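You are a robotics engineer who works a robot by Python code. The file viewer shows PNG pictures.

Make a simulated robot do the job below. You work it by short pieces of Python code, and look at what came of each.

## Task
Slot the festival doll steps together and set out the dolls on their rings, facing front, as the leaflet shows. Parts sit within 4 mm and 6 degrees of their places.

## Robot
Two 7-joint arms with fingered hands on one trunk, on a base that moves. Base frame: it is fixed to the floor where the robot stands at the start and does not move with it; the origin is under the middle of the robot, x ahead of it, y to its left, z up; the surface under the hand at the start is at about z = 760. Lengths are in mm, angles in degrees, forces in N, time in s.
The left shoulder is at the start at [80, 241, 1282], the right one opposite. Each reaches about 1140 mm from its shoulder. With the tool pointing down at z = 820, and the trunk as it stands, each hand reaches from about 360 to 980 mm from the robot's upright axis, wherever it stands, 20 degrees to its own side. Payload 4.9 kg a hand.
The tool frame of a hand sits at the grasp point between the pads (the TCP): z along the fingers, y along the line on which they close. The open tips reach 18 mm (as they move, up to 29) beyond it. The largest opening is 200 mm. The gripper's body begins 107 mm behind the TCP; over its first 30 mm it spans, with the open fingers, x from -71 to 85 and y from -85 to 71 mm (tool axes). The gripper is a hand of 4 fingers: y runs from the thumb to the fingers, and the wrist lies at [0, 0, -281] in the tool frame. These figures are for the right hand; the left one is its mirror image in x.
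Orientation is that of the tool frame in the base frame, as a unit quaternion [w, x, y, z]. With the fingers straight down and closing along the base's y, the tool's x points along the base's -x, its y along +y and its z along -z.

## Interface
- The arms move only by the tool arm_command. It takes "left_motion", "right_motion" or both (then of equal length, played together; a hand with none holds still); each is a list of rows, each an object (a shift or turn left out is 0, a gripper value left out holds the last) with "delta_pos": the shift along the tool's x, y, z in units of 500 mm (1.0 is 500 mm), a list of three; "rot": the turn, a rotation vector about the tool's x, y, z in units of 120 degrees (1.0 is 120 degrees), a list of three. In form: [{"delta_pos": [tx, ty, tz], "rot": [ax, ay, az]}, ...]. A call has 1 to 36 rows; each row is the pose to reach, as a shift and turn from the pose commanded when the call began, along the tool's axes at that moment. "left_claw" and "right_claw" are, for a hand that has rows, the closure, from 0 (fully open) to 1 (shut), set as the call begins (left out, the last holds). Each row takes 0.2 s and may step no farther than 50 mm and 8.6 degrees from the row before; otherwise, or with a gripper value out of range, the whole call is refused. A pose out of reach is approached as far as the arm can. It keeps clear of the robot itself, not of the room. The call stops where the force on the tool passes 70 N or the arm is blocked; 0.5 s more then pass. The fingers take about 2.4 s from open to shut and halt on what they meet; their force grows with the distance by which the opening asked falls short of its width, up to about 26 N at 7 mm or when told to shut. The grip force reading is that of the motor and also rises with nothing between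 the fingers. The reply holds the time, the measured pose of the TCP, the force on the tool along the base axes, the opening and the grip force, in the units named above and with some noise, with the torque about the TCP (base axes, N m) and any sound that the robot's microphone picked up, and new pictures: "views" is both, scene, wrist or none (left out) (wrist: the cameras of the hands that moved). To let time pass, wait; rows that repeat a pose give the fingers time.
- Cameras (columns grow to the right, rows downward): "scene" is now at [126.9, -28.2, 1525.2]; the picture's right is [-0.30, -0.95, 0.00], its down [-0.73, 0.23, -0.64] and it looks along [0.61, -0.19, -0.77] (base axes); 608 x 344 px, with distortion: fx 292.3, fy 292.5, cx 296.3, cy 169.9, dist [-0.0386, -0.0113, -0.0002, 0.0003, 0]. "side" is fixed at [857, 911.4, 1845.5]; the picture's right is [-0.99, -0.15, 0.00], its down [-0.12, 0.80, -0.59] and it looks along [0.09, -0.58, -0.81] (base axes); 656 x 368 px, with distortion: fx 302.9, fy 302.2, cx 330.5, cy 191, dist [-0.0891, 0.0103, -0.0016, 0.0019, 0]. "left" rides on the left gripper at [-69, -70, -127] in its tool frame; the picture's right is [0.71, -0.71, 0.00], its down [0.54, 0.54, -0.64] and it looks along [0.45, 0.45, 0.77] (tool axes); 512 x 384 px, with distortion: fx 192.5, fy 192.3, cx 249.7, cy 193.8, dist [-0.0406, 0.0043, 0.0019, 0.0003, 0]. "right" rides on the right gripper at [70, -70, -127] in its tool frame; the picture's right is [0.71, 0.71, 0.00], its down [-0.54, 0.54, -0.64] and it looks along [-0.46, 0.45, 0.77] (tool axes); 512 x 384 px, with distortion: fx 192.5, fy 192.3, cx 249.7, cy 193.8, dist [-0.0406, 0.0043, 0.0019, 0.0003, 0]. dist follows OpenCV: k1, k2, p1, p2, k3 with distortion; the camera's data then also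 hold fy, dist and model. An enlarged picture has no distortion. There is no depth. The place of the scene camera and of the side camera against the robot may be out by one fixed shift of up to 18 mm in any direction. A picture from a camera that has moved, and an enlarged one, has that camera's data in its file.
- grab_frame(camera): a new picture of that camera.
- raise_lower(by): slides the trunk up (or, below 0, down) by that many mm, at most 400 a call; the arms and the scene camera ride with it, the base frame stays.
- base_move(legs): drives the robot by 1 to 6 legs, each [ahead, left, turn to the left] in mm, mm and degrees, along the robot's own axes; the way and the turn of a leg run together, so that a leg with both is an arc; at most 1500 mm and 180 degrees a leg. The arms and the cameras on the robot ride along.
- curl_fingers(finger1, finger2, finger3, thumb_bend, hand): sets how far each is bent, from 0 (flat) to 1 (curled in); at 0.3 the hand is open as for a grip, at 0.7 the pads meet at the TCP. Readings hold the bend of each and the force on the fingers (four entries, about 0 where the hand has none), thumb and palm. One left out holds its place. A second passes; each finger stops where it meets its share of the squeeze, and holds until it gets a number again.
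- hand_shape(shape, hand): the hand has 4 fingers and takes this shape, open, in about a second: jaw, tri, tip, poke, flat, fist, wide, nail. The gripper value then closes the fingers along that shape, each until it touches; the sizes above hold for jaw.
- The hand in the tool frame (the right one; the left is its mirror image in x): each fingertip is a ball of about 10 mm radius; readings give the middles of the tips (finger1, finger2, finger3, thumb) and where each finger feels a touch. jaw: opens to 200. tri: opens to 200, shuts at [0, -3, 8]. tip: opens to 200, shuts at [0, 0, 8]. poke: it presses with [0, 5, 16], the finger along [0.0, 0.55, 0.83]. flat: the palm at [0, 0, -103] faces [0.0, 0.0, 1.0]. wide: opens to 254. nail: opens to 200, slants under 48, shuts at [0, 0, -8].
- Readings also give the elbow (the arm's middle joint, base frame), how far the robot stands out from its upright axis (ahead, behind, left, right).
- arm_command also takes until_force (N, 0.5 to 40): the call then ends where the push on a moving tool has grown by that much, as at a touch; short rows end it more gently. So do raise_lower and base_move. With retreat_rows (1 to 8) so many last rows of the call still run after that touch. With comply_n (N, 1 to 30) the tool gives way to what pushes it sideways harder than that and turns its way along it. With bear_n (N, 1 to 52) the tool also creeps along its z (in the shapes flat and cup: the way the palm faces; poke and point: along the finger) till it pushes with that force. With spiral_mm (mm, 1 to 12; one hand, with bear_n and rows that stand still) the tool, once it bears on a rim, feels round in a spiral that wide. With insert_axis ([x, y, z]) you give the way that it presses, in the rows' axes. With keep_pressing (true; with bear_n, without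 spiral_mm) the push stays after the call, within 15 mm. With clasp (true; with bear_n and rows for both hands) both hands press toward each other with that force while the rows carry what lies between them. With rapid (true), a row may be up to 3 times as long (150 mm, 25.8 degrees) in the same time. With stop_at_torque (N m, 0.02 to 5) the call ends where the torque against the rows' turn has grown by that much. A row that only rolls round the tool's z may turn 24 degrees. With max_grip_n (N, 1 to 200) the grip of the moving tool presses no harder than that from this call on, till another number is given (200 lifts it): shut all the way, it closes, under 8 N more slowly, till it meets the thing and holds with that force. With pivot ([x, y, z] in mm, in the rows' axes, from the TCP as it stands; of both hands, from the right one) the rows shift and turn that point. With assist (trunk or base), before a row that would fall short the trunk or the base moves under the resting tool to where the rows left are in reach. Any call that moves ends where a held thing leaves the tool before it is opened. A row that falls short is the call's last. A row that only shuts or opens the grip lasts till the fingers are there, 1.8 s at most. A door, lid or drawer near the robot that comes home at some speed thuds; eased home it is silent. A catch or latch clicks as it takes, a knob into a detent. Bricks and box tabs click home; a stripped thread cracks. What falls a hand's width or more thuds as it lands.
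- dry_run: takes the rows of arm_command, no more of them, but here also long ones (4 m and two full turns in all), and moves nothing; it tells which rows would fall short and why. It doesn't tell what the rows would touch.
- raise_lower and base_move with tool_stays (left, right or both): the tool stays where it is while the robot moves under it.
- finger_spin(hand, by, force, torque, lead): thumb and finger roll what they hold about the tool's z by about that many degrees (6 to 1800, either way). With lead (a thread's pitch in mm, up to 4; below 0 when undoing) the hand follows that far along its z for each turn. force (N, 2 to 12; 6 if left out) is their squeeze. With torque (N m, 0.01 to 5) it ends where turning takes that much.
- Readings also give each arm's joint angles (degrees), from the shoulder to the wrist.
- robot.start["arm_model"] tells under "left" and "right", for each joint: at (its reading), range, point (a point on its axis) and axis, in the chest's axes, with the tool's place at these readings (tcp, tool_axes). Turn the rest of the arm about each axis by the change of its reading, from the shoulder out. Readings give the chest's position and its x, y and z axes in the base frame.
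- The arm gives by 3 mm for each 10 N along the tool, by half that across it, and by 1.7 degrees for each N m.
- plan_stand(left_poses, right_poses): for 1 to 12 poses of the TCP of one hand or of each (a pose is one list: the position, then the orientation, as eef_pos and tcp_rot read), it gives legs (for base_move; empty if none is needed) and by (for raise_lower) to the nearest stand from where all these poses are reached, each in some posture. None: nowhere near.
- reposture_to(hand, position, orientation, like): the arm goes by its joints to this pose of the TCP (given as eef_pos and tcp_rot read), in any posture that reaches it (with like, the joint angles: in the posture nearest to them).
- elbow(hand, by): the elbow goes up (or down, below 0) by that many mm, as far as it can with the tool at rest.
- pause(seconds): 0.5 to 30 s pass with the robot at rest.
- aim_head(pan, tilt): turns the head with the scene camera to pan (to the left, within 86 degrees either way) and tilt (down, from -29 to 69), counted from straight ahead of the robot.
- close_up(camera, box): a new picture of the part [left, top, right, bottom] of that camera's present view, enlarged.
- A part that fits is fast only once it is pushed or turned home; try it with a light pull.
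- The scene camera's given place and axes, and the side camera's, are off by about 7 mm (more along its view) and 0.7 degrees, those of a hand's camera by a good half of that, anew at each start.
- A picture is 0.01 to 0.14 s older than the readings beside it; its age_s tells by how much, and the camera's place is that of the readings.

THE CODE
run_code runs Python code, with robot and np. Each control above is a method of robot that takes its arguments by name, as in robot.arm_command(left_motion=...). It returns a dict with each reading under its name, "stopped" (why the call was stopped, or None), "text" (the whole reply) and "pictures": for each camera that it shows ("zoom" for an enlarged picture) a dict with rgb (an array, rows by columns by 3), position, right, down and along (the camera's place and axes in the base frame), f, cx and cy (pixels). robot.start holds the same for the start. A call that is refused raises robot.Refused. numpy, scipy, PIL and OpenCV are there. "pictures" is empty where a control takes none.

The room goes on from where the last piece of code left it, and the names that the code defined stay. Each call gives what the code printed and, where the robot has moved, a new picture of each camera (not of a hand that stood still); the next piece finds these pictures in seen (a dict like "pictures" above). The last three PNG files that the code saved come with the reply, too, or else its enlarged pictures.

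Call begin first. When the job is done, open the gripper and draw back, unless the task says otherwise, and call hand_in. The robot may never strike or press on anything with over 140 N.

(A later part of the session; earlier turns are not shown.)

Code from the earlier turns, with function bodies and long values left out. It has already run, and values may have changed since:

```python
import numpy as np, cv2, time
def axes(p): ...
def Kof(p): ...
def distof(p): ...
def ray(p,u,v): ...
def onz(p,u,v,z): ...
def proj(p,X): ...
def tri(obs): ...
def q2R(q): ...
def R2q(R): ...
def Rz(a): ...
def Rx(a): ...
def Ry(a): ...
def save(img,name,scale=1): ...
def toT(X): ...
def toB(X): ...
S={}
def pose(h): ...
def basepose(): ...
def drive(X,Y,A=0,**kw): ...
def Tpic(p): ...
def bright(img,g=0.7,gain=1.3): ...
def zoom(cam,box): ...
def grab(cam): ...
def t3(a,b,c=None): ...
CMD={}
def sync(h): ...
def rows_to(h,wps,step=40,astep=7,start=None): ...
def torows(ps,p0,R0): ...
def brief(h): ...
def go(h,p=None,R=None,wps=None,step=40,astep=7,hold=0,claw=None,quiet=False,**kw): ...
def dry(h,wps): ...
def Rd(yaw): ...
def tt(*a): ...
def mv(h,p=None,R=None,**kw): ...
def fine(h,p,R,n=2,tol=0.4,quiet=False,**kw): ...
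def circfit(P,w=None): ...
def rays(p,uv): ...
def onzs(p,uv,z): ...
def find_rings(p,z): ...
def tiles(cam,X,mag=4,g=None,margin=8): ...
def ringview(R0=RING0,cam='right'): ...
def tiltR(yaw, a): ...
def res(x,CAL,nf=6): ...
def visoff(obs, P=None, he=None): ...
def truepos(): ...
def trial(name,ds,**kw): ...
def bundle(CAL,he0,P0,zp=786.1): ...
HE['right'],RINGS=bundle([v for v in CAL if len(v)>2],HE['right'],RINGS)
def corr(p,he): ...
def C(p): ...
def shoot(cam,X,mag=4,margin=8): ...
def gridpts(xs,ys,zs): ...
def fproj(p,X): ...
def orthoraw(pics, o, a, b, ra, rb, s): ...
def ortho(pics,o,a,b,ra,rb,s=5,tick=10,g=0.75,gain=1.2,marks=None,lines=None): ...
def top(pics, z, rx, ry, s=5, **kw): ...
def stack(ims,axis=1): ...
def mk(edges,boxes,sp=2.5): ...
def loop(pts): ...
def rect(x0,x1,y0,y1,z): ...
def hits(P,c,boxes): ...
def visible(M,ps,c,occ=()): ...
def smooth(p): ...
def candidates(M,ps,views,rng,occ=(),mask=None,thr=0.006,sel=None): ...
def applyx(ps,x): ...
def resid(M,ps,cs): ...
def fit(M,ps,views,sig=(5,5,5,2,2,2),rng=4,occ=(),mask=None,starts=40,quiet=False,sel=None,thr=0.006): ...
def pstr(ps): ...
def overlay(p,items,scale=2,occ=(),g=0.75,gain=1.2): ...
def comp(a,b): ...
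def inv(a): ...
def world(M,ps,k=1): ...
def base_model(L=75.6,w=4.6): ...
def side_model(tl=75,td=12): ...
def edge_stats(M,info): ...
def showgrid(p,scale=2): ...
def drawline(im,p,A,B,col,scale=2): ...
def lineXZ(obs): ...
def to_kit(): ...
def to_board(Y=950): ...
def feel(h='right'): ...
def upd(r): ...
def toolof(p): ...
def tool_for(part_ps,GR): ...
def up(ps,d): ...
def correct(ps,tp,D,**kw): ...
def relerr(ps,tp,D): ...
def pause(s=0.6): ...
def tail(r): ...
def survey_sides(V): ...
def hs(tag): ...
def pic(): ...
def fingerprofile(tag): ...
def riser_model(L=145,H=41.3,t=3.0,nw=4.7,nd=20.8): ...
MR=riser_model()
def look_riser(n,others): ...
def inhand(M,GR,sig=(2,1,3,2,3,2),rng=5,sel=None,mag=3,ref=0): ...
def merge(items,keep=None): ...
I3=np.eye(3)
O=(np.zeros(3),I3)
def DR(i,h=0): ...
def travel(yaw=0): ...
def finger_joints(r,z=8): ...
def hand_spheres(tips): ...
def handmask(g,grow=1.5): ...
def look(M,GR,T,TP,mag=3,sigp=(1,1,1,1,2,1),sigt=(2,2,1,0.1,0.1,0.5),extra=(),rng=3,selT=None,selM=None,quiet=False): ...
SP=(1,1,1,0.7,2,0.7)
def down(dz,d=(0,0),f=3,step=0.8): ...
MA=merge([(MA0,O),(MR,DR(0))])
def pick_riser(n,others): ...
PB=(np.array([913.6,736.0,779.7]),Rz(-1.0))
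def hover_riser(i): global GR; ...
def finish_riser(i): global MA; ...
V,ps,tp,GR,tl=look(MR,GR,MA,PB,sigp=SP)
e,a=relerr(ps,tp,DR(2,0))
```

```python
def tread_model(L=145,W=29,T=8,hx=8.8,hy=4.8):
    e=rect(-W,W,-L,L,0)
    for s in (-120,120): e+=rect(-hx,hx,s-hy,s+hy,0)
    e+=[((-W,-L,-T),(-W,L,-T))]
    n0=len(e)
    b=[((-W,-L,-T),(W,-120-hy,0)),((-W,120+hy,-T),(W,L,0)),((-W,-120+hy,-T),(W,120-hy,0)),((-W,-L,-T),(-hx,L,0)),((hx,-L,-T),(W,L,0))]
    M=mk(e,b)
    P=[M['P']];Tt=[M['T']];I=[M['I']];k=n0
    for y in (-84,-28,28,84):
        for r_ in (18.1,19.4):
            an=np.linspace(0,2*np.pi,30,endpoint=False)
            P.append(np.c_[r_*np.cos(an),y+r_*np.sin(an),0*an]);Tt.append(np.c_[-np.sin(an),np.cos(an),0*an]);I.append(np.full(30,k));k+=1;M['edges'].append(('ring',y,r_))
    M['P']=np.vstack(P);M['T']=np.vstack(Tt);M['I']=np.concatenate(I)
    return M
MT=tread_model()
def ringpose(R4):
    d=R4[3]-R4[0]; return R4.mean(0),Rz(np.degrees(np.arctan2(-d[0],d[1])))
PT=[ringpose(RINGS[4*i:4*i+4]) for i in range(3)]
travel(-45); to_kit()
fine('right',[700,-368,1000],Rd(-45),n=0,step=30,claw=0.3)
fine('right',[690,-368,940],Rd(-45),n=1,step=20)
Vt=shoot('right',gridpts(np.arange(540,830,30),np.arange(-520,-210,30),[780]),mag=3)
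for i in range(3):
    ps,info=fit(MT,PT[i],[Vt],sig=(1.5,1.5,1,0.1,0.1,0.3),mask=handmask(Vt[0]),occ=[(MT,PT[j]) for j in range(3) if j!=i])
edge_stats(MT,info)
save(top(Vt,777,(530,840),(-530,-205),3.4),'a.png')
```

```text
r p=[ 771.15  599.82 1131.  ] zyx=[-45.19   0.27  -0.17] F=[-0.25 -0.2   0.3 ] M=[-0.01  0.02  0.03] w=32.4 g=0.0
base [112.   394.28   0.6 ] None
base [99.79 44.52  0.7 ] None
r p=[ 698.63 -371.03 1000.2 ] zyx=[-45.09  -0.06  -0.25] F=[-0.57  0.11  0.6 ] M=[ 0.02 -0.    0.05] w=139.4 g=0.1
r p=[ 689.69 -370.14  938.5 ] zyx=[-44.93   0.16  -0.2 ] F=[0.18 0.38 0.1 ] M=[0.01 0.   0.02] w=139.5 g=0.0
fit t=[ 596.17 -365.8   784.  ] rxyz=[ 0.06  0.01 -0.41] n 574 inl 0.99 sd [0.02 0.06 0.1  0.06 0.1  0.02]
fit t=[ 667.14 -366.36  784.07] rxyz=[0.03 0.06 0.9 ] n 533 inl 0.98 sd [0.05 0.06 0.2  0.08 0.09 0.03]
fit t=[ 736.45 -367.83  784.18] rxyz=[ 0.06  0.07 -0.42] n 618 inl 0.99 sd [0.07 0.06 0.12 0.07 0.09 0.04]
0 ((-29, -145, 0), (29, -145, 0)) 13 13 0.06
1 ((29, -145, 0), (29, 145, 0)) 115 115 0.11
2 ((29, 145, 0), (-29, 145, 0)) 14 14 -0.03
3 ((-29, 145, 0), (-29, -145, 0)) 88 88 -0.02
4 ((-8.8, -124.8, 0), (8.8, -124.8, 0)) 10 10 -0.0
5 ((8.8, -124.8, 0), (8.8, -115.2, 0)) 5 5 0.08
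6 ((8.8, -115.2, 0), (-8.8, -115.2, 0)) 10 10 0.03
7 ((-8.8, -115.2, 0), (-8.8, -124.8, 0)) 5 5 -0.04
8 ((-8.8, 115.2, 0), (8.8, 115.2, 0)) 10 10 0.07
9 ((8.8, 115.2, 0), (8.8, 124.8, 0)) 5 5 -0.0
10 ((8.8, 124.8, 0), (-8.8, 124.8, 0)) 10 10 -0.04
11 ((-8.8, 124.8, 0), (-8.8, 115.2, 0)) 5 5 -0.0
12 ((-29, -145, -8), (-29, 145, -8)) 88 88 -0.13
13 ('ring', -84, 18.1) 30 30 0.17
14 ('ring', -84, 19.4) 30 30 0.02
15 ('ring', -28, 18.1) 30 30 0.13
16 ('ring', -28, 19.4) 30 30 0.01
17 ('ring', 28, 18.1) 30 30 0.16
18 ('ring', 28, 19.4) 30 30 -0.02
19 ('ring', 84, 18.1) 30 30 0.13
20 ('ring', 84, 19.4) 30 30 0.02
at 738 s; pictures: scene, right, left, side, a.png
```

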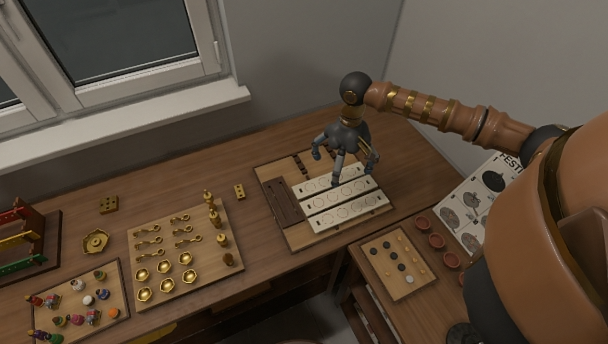

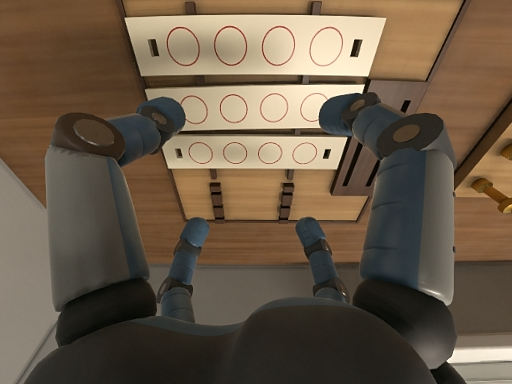

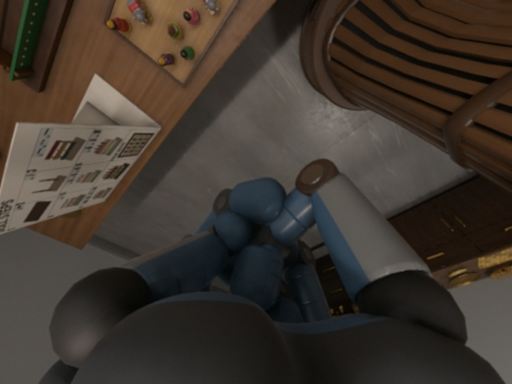

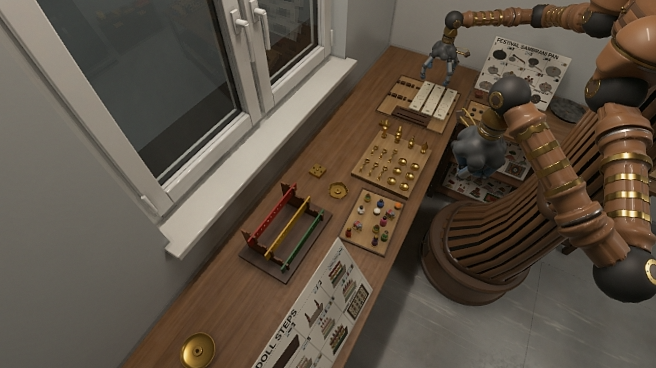

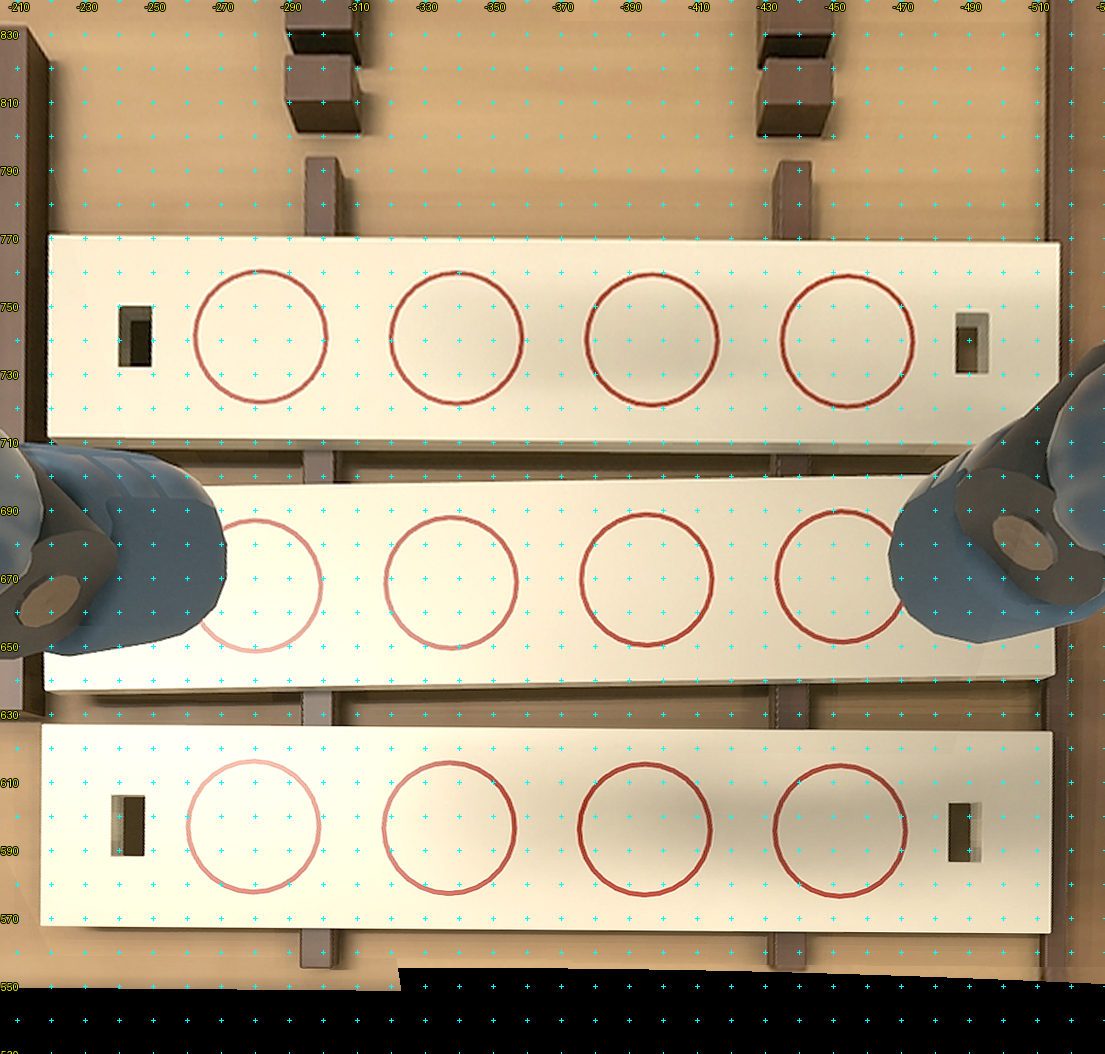

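```python
def fit_tread(P0,others=(),sig=(3,3,1,0.1,0.1,1.0),rng=4,quiet=False):
    g=C(grab('right')); mk_=handmask(g); X=world(MT,P0,3); uv=np.round(fproj(g,X)).astype(int)
    X=X[~mk_['right'][np.clip(uv[:,1],0,383),np.clip(uv[:,0],0,511)]]
    V=[g]+[C(t) for t in tiles('right',X[::2],mag=3,g=g)]
    ps,info=fit(MT,P0,[V],sig=sig,rng=rng,mask=mk_,occ=list(others),quiet=quiet)
    return V,ps,comp(inv(ps),toolof(g))
go('right',claw=0.82,hold=8,quiet=True)
fine('right',[736.3,-369,820],Rd(-45.4),n=1,step=15)
r=down(20,f=2,step=0.8); feel()
z0=pose('right')[0][2]
sync('right'); r=go('right',hold=4,bear_n=3); feel(); sync('right')
r=go('right',CMD['right'][0]+[20.5,0,0],step=1.2,bear_n=3); feel(); sync('right')
go('right',CMD['right'][0]+[0,0,40],step=5)
V,ps,rel=fit_tread((PT[2][0]+[20,0,0],PT[2][1]),rng=5); save(overlay(V[0],[(MT,ps)],2),'a.png')
```

```text
r p=[ 736.4  -368.67  820.  ] zyx=[-45.6   -0.25   0.06] F=[ 0.56 -0.97  0.2 ] M=[ 0.01 -0.02  0.01] w=37.1 g=0.0
STOPPED: stopped in row 20 (right hand): the force on the tool changed by as much as was asked; the commanded pose now lies on the row's line, as far along as the tool got
r p=[ 736.75 -369.92  806.5 ] zyx=[-45.6   -0.25   0.06] F=[ 0.47  0.17 -0.8 ] M=[-0.01 -0.03  0.02] w=37.1 g=0.0
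r p=[ 736.75 -369.92  806.5 ] zyx=[-45.6   -0.25   0.06] F=[ 0.47  0.17 -0.8 ] M=[-0.01 -0.03  0.02] w=37.1 g=0.0 tips [[28.0, 0.0, 8.1], [0.3, 28.8, 8.7], [-27.7, -0.4, 8.5], [-0.5, -27.6, 7.9]] ff [0.1, 0.0, 0.0, 0.0, 0.0, 0.0] touch None
r p=[ 736.88 -369.98  806.6 ] zyx=[-45.51   0.2    0.16] F=[ 0.39 -0.5   2.6 ] M=[-0.07 -0.04  0.  ] w=35.8 g=0.0
r p=[ 736.88 -369.98  806.6 ] zyx=[-45.51   0.2    0.16] F=[ 0.39 -0.5   2.6 ] M=[-0.07 -0.04  0.  ] w=35.8 g=0.0 tips [[28.0, 0.0, 8.1], [0.3, 28.8, 8.7], [-27.1, 0.2, 7.8], [-0.5, -27.6, 7.9]] ff [0.0, 0.1, 2.1, 0.1, 1.1, 0.0] touch [None, None, [-25.6, 0.3, 19.2], [-2.8, -28.8, 19.7]]
r p=[ 757.68 -368.37  806.  ] zyx=[-45.51   0.45   0.1 ] F=[-1.4   0.34  3.8 ] M=[-0.14  0.12 -0.01] w=36.4 g=0.0
r p=[ 757.68 -368.37  806.  ] zyx=[-45.51   0.45   0.1 ] F=[-1.4   0.34  3.8 ] M=[-0.14  0.12 -0.01] w=36.4 g=0.0 tips [[28.0, 0.0, 8.1], [0.3, 28.8, 8.7], [-28.3, -0.5, 7.5], [-0.2, -26.9, 8.8]] ff [0.0, 0.1, 0.0, 0.1, 4.6, 0.1] touch [None, None, None, [-2.9, -28.4, 18.9]]
r p=[ 758.04 -369.94  843.6 ] zyx=[-45.51   0.42   0.21] F=[-0.11 -0.57  0.9 ] M=[-0.01 -0.01  0.02] w=36.4 g=0.0
fit t=[ 757.2  -369.49  786.01] rxyz=[ 0.01 -0.   -0.3 ] n 358 inl 0.15 sd [0.16 0.19 0.13 0.09 0.1  0.09]
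at 758 s; pictures: scene, right, side, a.png
```

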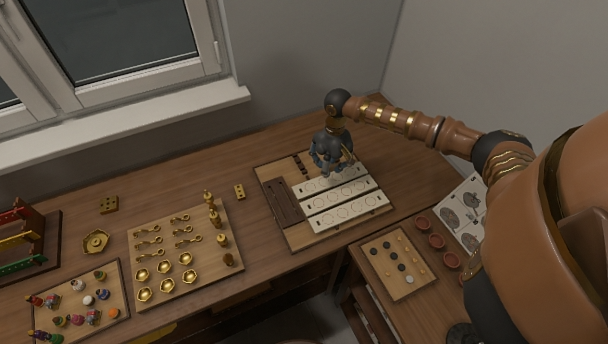

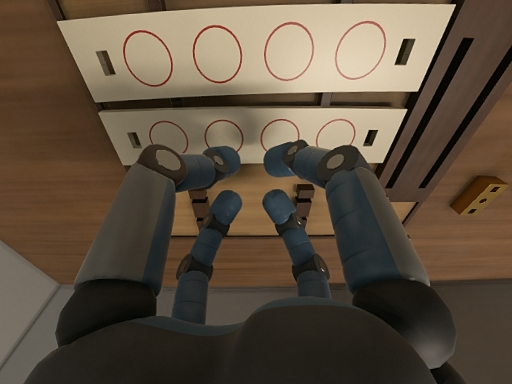

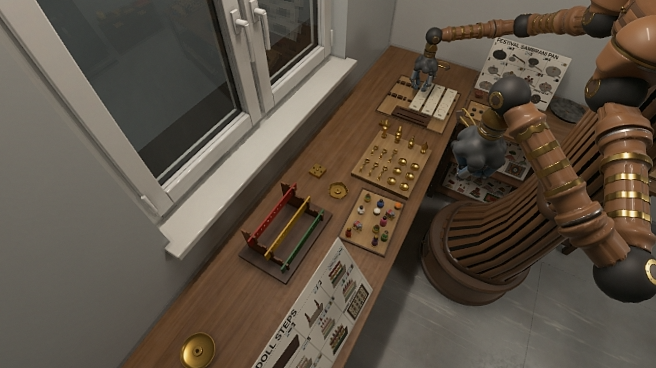

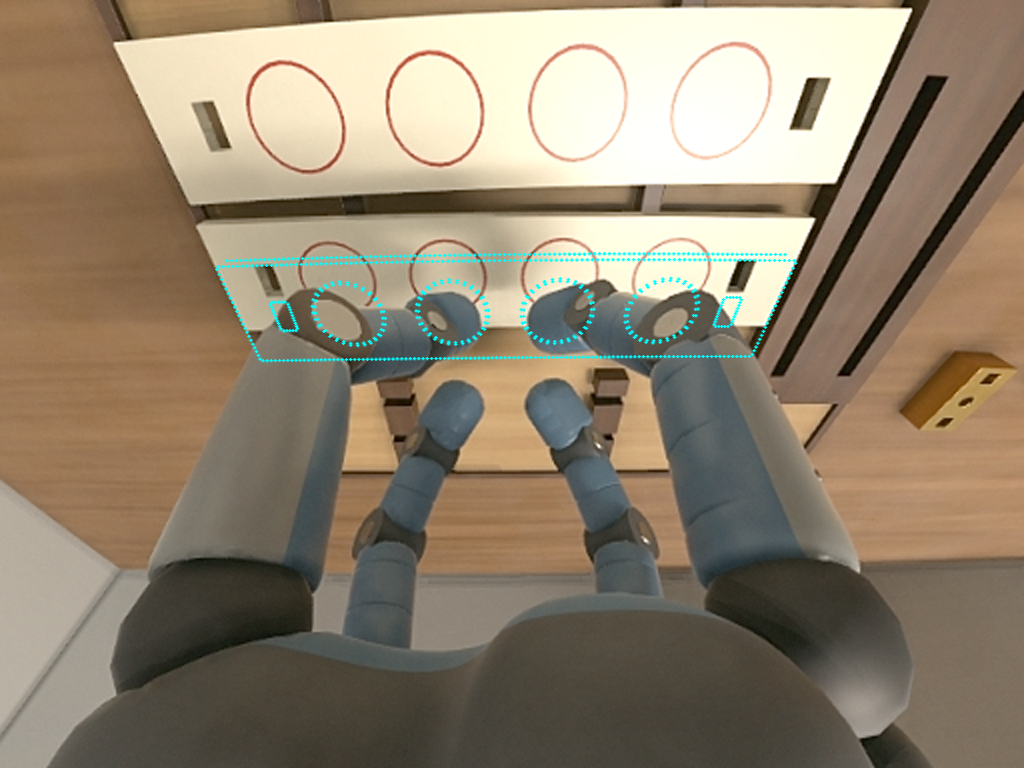

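```python
go('right',claw=0.5,hold=6,quiet=True)
fine('right',[744.2,-369,830],Rd(-45.0),n=2,step=10)
V,ps,rel=fit_tread(PT[2]); print(rel[0],S['right_fingertips'])
fine('right',[744.2,-369,812],Rd(-45.0),n=1,step=5)
r=down(12,f=3,step=0.6); feel()
```

```text
r p=[ 743.78 -369.92  829.2 ] zyx=[-44.42   0.    -0.  ] F=[-0.44  0.91 -0.9 ] M=[ 0.   -0.01 -0.01] w=99.8 g=0.1
fit t=[ 737.39 -369.76  785.24] rxyz=[ 0.01  0.03 -0.36] n 284 inl 1.00 sd [0.14 0.1  0.25 0.1  0.1  0.08]
[ 6.21 -0.5  43.58] [[59.6, 0.3, 8.0], [-0.3, 60.2, 8.3], [-60.0, 0.5, 7.9], [-0.4, -59.1, 8.0]]
r p=[ 745.19 -366.21  811.4 ] zyx=[-44.99  -0.21   0.42] F=[0.08 0.67 0.7 ] M=[ 0.02 -0.02  0.02] w=99.8 g=0.1
STOPPED: stopped in row 14 (right hand): the force on the tool changed by as much as was asked; the commanded pose now lies on the row's line, as far along as the tool got
r p=[ 744.88 -368.56  804.6 ] zyx=[-45.09  -0.19   0.31] F=[ 0.13 -0.06  1.7 ] M=[-0.06  0.03  0.02] w=100.0 g=0.1
r p=[ 744.88 -368.56  804.6 ] zyx=[-45.09  -0.19   0.31] F=[ 0.13 -0.06  1.7 ] M=[-0.06  0.03  0.02] w=100.0 g=0.1 tips [[59.6, 0.3, 8.0], [-0.3, 60.2, 8.3], [-60.0, 0.5, 7.9], [0.1, -60.3, 7.8]] ff [0.1, 0.1, 0.0, 0.0, 1.6, 0.0] touch [None, None, None, [5.5, -64.0, 19.1]]
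at 770 s; pictures: scene, right, side, 1227_zoom.png, 1228_zoom.png
```

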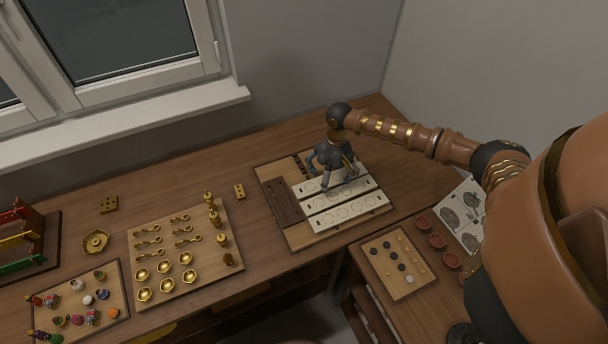

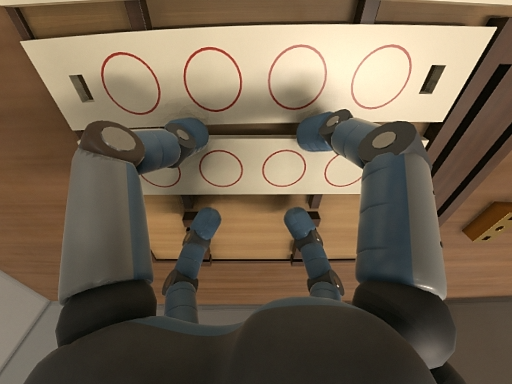

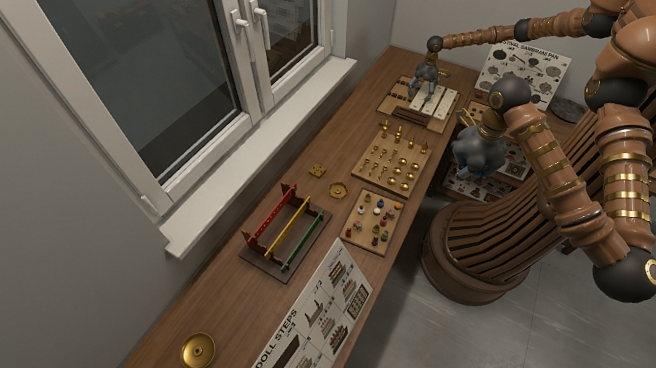

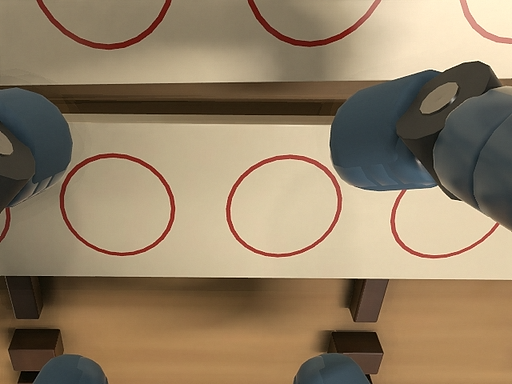

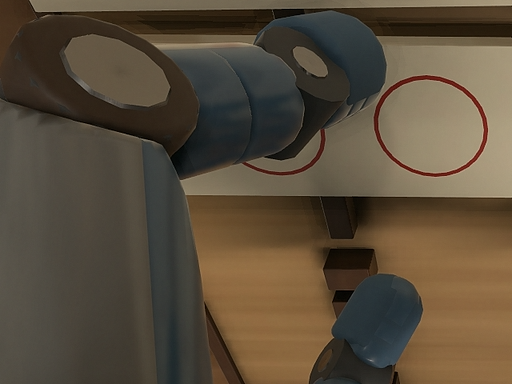

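```python
def touches():
    p,R=pose('right'); return [None if t is None else (p+R@np.array(t)).round(1).tolist() for t in (S.get('right_touch') or [])]
PTc=PT[2]
for k in range(2):
    sync('right'); r=go('right',CMD['right'][0]+[3,0,0],step=0.6,bear_n=2,hold=2); print(S['right_finger forces'],touches())
    V,PTc,rel=fit_tread(PTc,sig=(3,1,1,0.1,0.1,1),rng=4); print(rel[0])
V,pm,_=fit_tread(PT[1]); save(V[0]['rgb'],'a.png',2)
```

```text
r p=[ 747.96 -367.97  803.6 ] zyx=[-45.09  -0.19   0.31] F=[-0.04  0.41 -0.1 ] M=[-0.01  0.03  0.  ] w=100.3 g=0.2
[0.0, 0.0, 0.0, 0.0, 0.3, 0.0] [None, None, None, [708.5, -411.0, 786.6]]
fit t=[ 738.12 -369.3   786.09] rxyz=[ 0.01  0.04 -0.71] n 298 inl 1.00 sd [0.13 0.08 0.21 0.09 0.09 0.09]
[ 9.93  0.45 17.4 ]
r p=[ 750.7  -368.47  802.1 ] zyx=[-45.09  -0.19   0.31] F=[-0.04 -0.76  0.7 ] M=[-0.04  0.04  0.  ] w=91.7 g=0.0
[0.2, 0.0, 0.0, 0.1, 0.6, 0.0] [None, None, None, [715.0, -407.9, 787.4]]
fit t=[ 741.42 -369.5   786.43] rxyz=[ 0.    0.04 -0.28] n 253 inl 0.22 sd [0.33 0.21 0.5  0.1  0.1  0.14]
[ 9.04 -1.17 15.38]
fit t=[ 666.44 -369.03  786.32] rxyz=[0.01 0.03 0.97] n 573 inl 0.98 sd [0.03 0.07 0.06 0.04 0.09 0.02]
at 774 s; pictures: scene, right, side, a.png
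```

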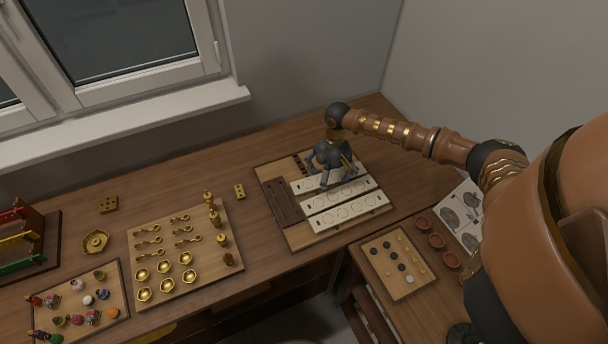

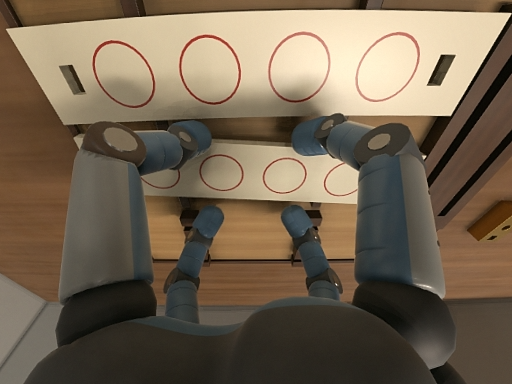

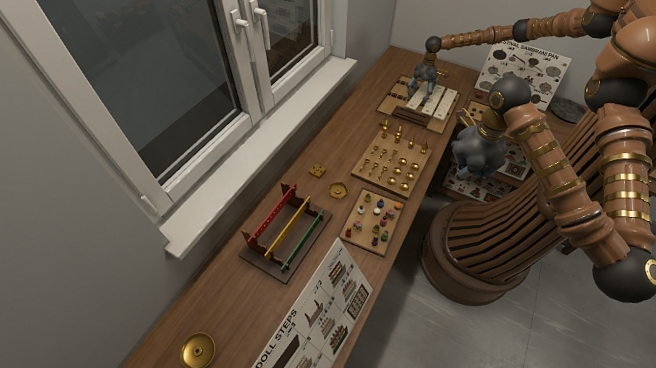

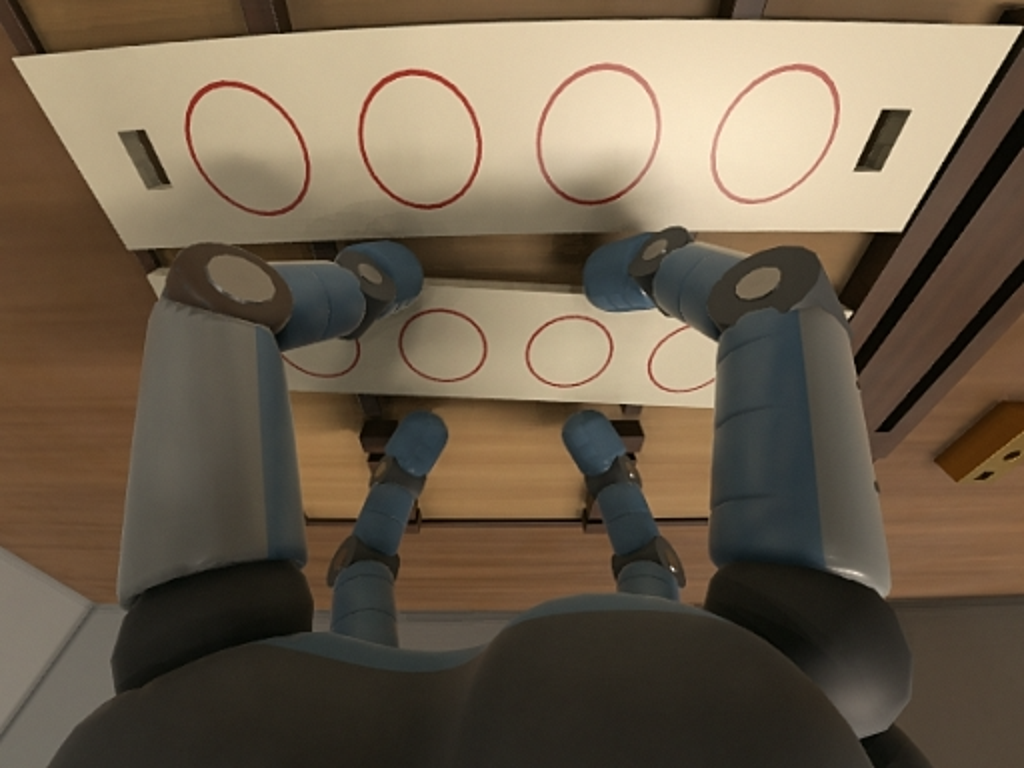

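```python
pause(); feel()
def fit_multi(M,P0,V,dxs,dyaws,mask,sig,rng=4,occ=(),dys=(0,)):
    best=None
    for dx in dxs:
      for dy in dys:
        for da in dyaws:
            ps,info=fit(M,(P0[0]+[dx,dy,0],Rz(da)@P0[1]),[V],sig=sig,rng=rng,mask=mask,occ=occ,starts=10,quiet=True)
            if info and (best is None or info['inl']>best[1]['inl']): best=(ps,info)
    print('best',pstr(best[0]),best[1]['inl']); return best[0]
V,ps,rel=fit_tread((PT[2][0]+[9,0,0],Rz(-3.5)),quiet=True)
PTc=fit_multi(MT,(PT[2][0]+[9,0,0],Rz(-3.5)),V,(-3,0,3),(-1.5,0,1.5),handmask(V[0]),(3,3,1,0.1,0.1,1))
save(overlay(V[0],[(MT,PTc)],2),'a.png')
```

```text
r p=[ 750.76 -368.34  801.8 ] zyx=[-44.99  -0.07   0.34] F=[ 0.31 -0.85  0.2 ] M=[-0.    0.03  0.01] w=100.8 g=0.0 tips [[60.1, 0.0, 7.8], [-0.3, 59.1, 7.7], [-59.3, -0.2, 8.2], [0.1, -59.8, 7.8]] ff [0.0, 0.1, 0.0, 0.1, 0.0, 0.1] touch None
best t=[ 746.24 -369.52  786.36] rxyz=[ 0.    0.04 -3.66] 0.9967532467532467
at 775 s; pictures: scene, right, side, a.png
```

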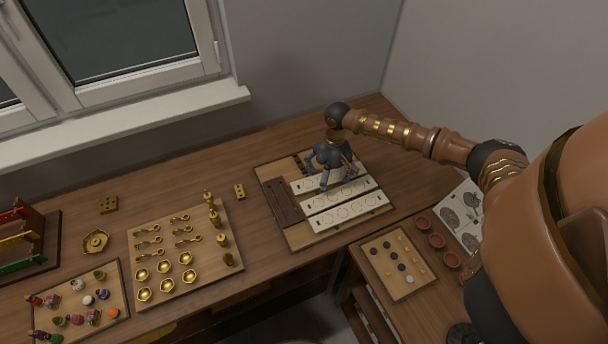

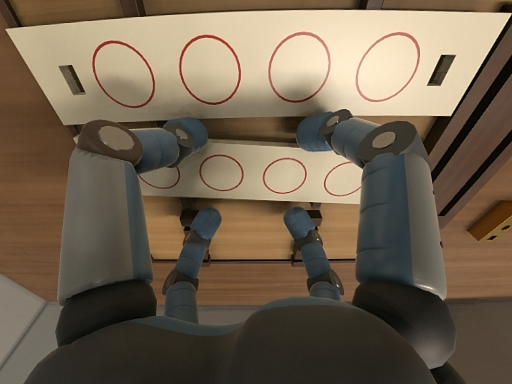

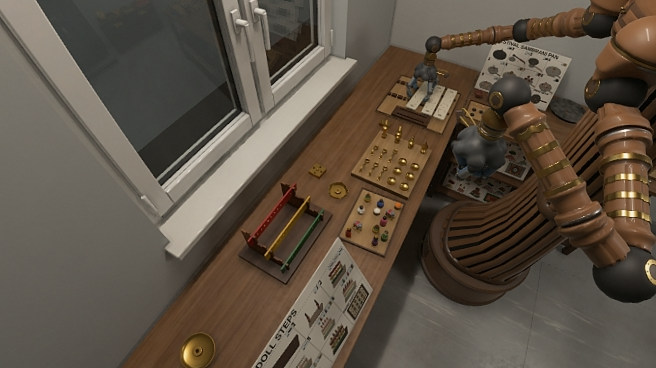

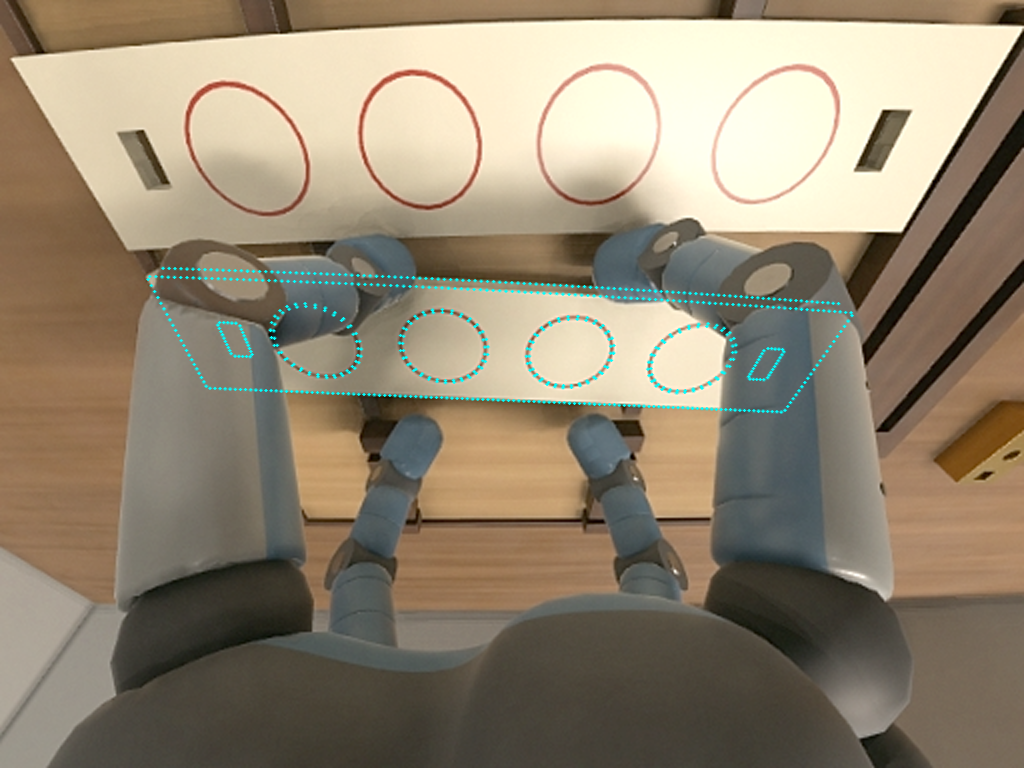

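```python
sync('right'); p,R=CMD['right']
r=go('right',wps=[([754,-369,801.5],R),([755,-369,797],R)],step=0.5,until_force=4); pause(); feel(); print(touches())
if not r['stopped']:
    r=go('right',wps=[([754.5,-369,790.5],R)],step=0.5,until_force=4); pause(); feel(); print(touches())
V,ps,rel=fit_tread((PT[2][0]+[16,0,0],Rz(-2)),quiet=True)
PTc=fit_multi(MT,(PT[2][0]+[16,0,0],Rz(-2)),V,(-3,0,3),(-2,0,2),handmask(V[0]),(3,3,1,0.1,0.1,1))
save(overlay(V[0],[(MT,PTc)],2),'a.png')
```

```text
r p=[ 756.88 -369.09  796.1 ] zyx=[-44.93  -0.19   0.31] F=[-0.79  0.14  0.3 ] M=[ 0.02  0.03 -0.02] w=98.2 g=0.1
r p=[ 756.82 -369.22  796.2 ] zyx=[-44.84  -0.19   0.31] F=[-0.42  0.27  0.5 ] M=[ 0.04  0.03 -0.04] w=99.9 g=0.0 tips [[60.1, 0.0, 7.8], [-0.3, 59.1, 7.7], [-59.3, -0.2, 8.2], [0.7, -58.6, 7.6]] ff [0.1, 0.0, 0.0, 0.0, 0.1, 0.0] touch None
[]
r p=[ 754.92 -370.12  790.2 ] zyx=[-44.84  -0.19   0.31] F=[0.56 0.21 0.  ] M=[-0.01 -0.01  0.02] w=100.0 g=0.1
r p=[ 755.01 -370.09  790.2 ] zyx=[-44.84  -0.19   0.31] F=[ 0.91 -0.73  0.8 ] M=[-0.02 -0.02  0.  ] w=100.0 g=0.1 tips [[60.1, 0.0, 7.8], [-0.3, 59.1, 7.7], [-59.3, -0.2, 8.2], [0.7, -58.6, 7.6]] ff [0.0, 0.1, 0.1, 0.0, 0.1, 0.0] touch None
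[]
best t=[ 751.89 -367.2   784.79] rxyz=[-0.01  0.04 -0.69] 1.0
at 783 s; pictures: scene, right, side, a.png
```

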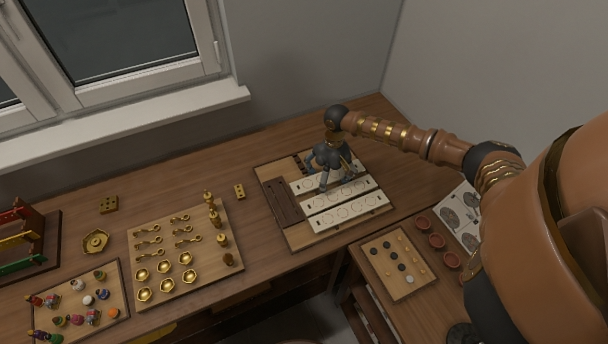

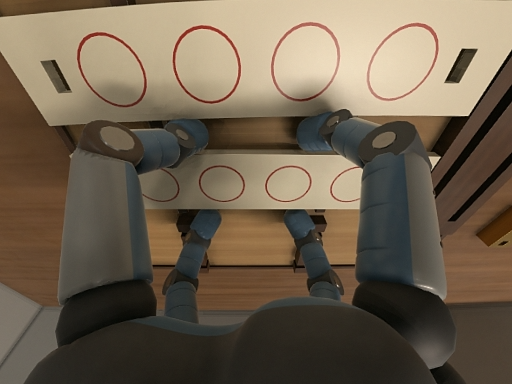

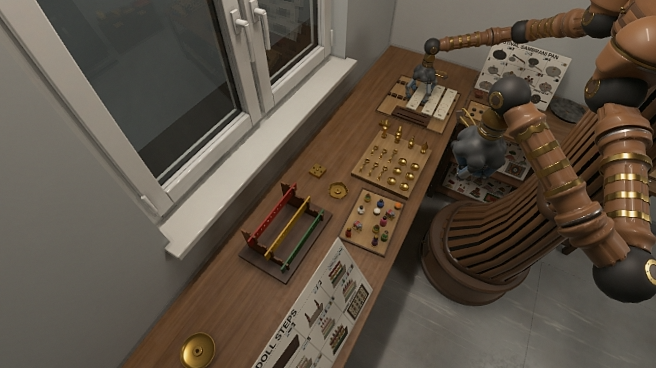

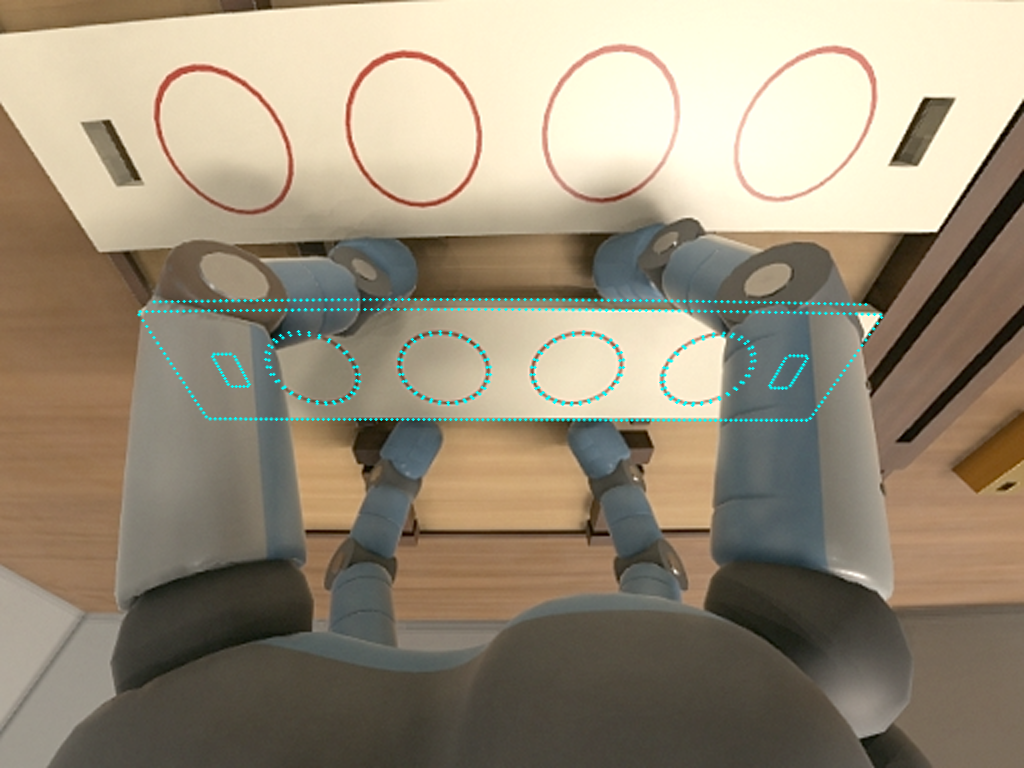

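```python
rel=comp(inv(PTc),toolof(V[0])); print(rel[0])
go('right',CMD['right'][0]+[-rel[0][0],-rel[0][1],4.3-rel[0][2]],step=0.7,hold=1)
V,PTc,rel=fit_tread(PTc); print(rel[0])
r=go('right',claw=1.0,hold=4,max_grip_n=12); pause(); feel()
r=go('right',CMD['right'][0]+[0,0,12],step=1,until_force=5); pause(); feel()
GT=inv((np.array([0,0,4.]),Rd(-45)))
def inhand(M,GR,sig=(2,1,3,2,3,2),rng=5,sel=None,mag=3,ref=0):
    g=C(grab('right')); tl=toolof(g); ps=comp(tl,GR); V=shoot('right',world(M,ps,3),mag=mag)
    ps,info=fit(M,ps,[V],sig=sig,rng=rng,sel=sel,mask=handmask(g)); G=comp(inv(tl),ps); print('in hand',pstr(comp((np.zeros(3),Rd(ref)),G)))
    return V,ps,G
V,ps,GT=inhand(MT,GT,sig=(2,2,2,1,3,1),rng=4,ref=-45); save(overlay(V[0],[(MT,ps)],2),'a.png')
```

```text
[ 2.49 -2.56  3.44]
r p=[ 753.84 -367.75  791.4 ] zyx=[-44.84  -0.19   0.31] F=[-0.72 -0.37  0.2 ] M=[ 0.02 -0.02  0.02] w=100.0 g=0.1
fit t=[ 752.17 -366.99  785.29] rxyz=[-0.    0.07 -0.67] n 303 inl 1.00 sd [0.14 0.07 0.18 0.09 0.09 0.1 ]
[-0.39 -0.55  5.02]
r p=[ 753.86 -367.21  791.1 ] zyx=[-44.84  -0.19   0.31] F=[ 0.5   0.08 -1.  ] M=[ 0.01 -0.02  0.  ] w=82.9 g=12.4
r p=[ 753.86 -367.21  791.  ] zyx=[-44.84  -0.19   0.31] F=[-0.32 -0.01  0.  ] M=[-0.01 -0.01 -0.02] w=83.4 g=11.9 tips [[47.8, -3.4, 7.3], [-3.6, 47.3, 7.3], [-46.9, 3.2, 7.0], [-0.2, -49.3, 6.5]] ff [12.5, 12.0, 12.1, 0.0, 11.4, 0.0] touch [[43.4, 1.5, 6.9], [1.8, 42.5, 7.1], [-43.2, -1.1, 7.0], [-4.9, -44.7, 6.9]]
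r p=[ 752.77 -368.03  802.1 ] zyx=[-44.84  -0.19   0.31] F=[ 0.1  -0.28 -1.1 ] M=[ 0.   -0.01  0.03] w=83.6 g=11.8
r p=[ 752.74 -367.94  802.  ] zyx=[-44.84  -0.19   0.31] F=[ 0.93  0.66 -0.7 ] M=[ 0.01 -0.01 -0.02] w=83.6 g=12.2 tips [[47.8, -3.4, 7.3], [-3.6, 47.3, 7.3], [-46.9, 3.2, 7.0], [-0.2, -49.3, 6.5]] ff [12.8, 12.4, 12.2, 0.0, 11.9, 0.0] touch [[43.4, 1.9, 7.3], [1.8, 42.1, 6.6], [-43.2, -1.4, 6.5], [-5.8, -45.2, 6.9]]
fit t=[ 751.5  -364.11  796.59] rxyz=[-0.46  0.65  0.6 ] n 252 inl 0.95 sd [0.15 0.08 0.19 0.13 0.22 0.11]
in hand t=[-0.2   3.21 -4.08] rxyz=[-0.84  0.8   0.59]
at 791 s; pictures: scene, right, side, a.png
```

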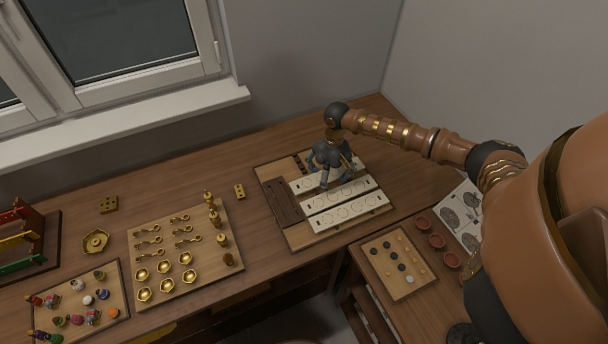

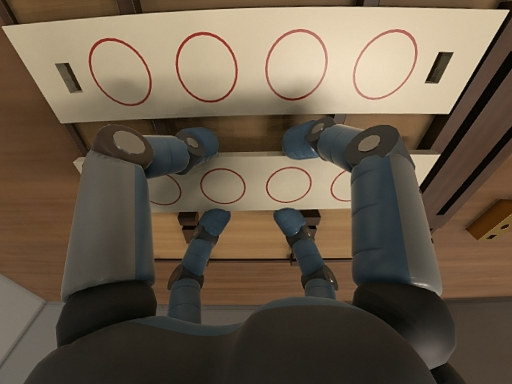

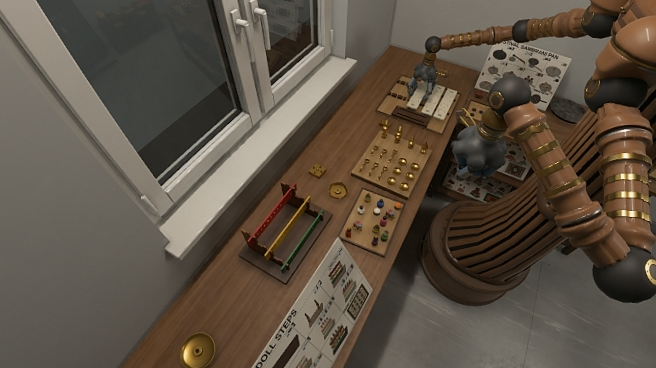

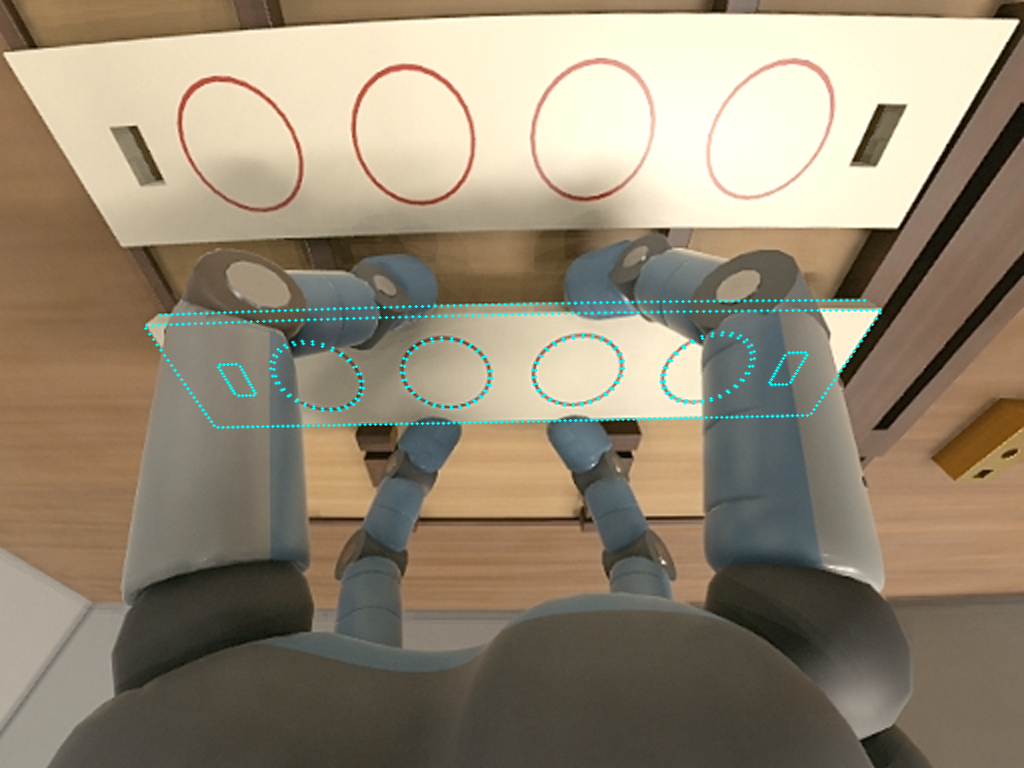

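```python
r=go('right',CMD['right'][0]+[0,0,40],step=5); r=go('right',CMD['right'][0]+[0,0,120],step=15); pause()
V,ps,GT=inhand(MT,GT,sig=(2,2,2,1,2,1),rng=3,ref=-45)
travel(-45); to_board(930)
V,ps,GT=inhand(MT,GT,sig=(2,2,2,1,2,1),rng=3,ref=-45)
def DT(i,h=0): return (np.array([-63+62*i,0,45*(i+1)+8.+h]),I3)
def DTt(i,h=0,dx=0): return (np.array([-79.2+62*i+dx,0,45*(i+1)+12.3+h]),Ry(-15.9))
pt,Rt=tool_for(comp(PB,DT(0,110)),GT); pt=pt+[-5,0,0]; print(pt)
sync('right'); go('right',wps=[([845,680,1100],Rt),([pt[0],pt[1],1040],Rt),(pt,Rt)],step=20,hold=1)
r=go('right',claw=1.0,hold=6,max_grip_n=5); pause(1); feel()
V,ps,GT=inhand(MT,GT,sig=(2,2,2,1,2,1),rng=4,ref=-45)
pt,Rt=tool_for(comp(PB,DTt(0,50)),GT); print(pt,dry('right',[(pt,Rt),(pt-[0,0,50],Rt)]).split('\n')[0])
save(overlay(V[0],[(MT,ps),(MA,PB)],2),'a.png')
```

```text
r p=[ 753.23 -366.37  843.2 ] zyx=[-44.84  -0.19   0.31] F=[-0.03  0.09 -0.6 ] M=[-0.01  0.01 -0.02] w=83.6 g=12.5
r p=[ 752.99 -366.89  963.3 ] zyx=[-45.09  -0.07   0.34] F=[-0.4   0.81 -1.5 ] M=[0.03 0.   0.01] w=83.6 g=12.3
fit t=[ 754.55 -365.02  957.17] rxyz=[-0.51  0.58  0.53] n 254 inl 0.98 sd [0.15 0.08 0.2  0.13 0.21 0.11]
in hand t=[-0.19  3.26 -4.08] rxyz=[-0.87  0.71  0.58]
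r p=[ 719.87 -274.12 1131.5 ] zyx=[-45.09   0.15   0.39] F=[ 0.4   0.36 -0.5 ] M=[0.01 0.04 0.  ] w=83.6 g=12.3
base [130.36 463.43   0.4 ] None
base [149.86 938.77   0.2 ] None
fit t=[ 771.44  617.91 1127.36] rxyz=[-0.75  1.04  0.49] n 254 inl 0.98 sd [0.15 0.09 0.2  0.13 0.21 0.11]
in hand t=[-0.19  3.26 -4.08] rxyz=[-0.85  0.71  0.61]
[845.66 733.78 946.73]
r p=[843.64 732.52 946.3 ] zyx=[-46.58  -0.6    0.56] F=[-0.23  0.34 -0.9 ] M=[-0.02 -0.01  0.02] w=83.6 g=11.8
r p=[843.77 732.46 946.4 ] zyx=[-46.58  -0.6    0.56] F=[ 0.69  0.15 -1.2 ] M=[-0.01 -0.    0.  ] w=85.3 g=5.3
r p=[843.77 732.46 946.4 ] zyx=[-46.58  -0.6    0.56] F=[-0.03  0.09 -2.2 ] M=[0.03 0.03 0.02] w=85.3 g=5.0 tips [[50.2, -0.7, 7.5], [-1.9, 48.9, 6.2], [-47.8, 1.4, 6.7], [0.0, -51.3, 6.8]] ff [5.1, 5.0, 5.1, 0.0, 4.9, 0.0] touch [[43.8, 2.8, 6.9], [3.1, 44.5, 7.7], [-44.7, -2.0, 7.3], [-5.4, -45.7, 7.0]]
fit t=[841.99 737.06 941.73] rxyz=[-0.35  0.49 -1.32] n 263 inl 0.95 sd [0.15 0.09 0.2  0.19 0.22 0.16]
in hand t=[-0.25  3.51 -4.4 ] rxyz=[-1.12  1.05  0.34]
[833.31 733.81 891.21] every row is in reach
at 814 s; pictures: scene, right, left, side, a.png
```

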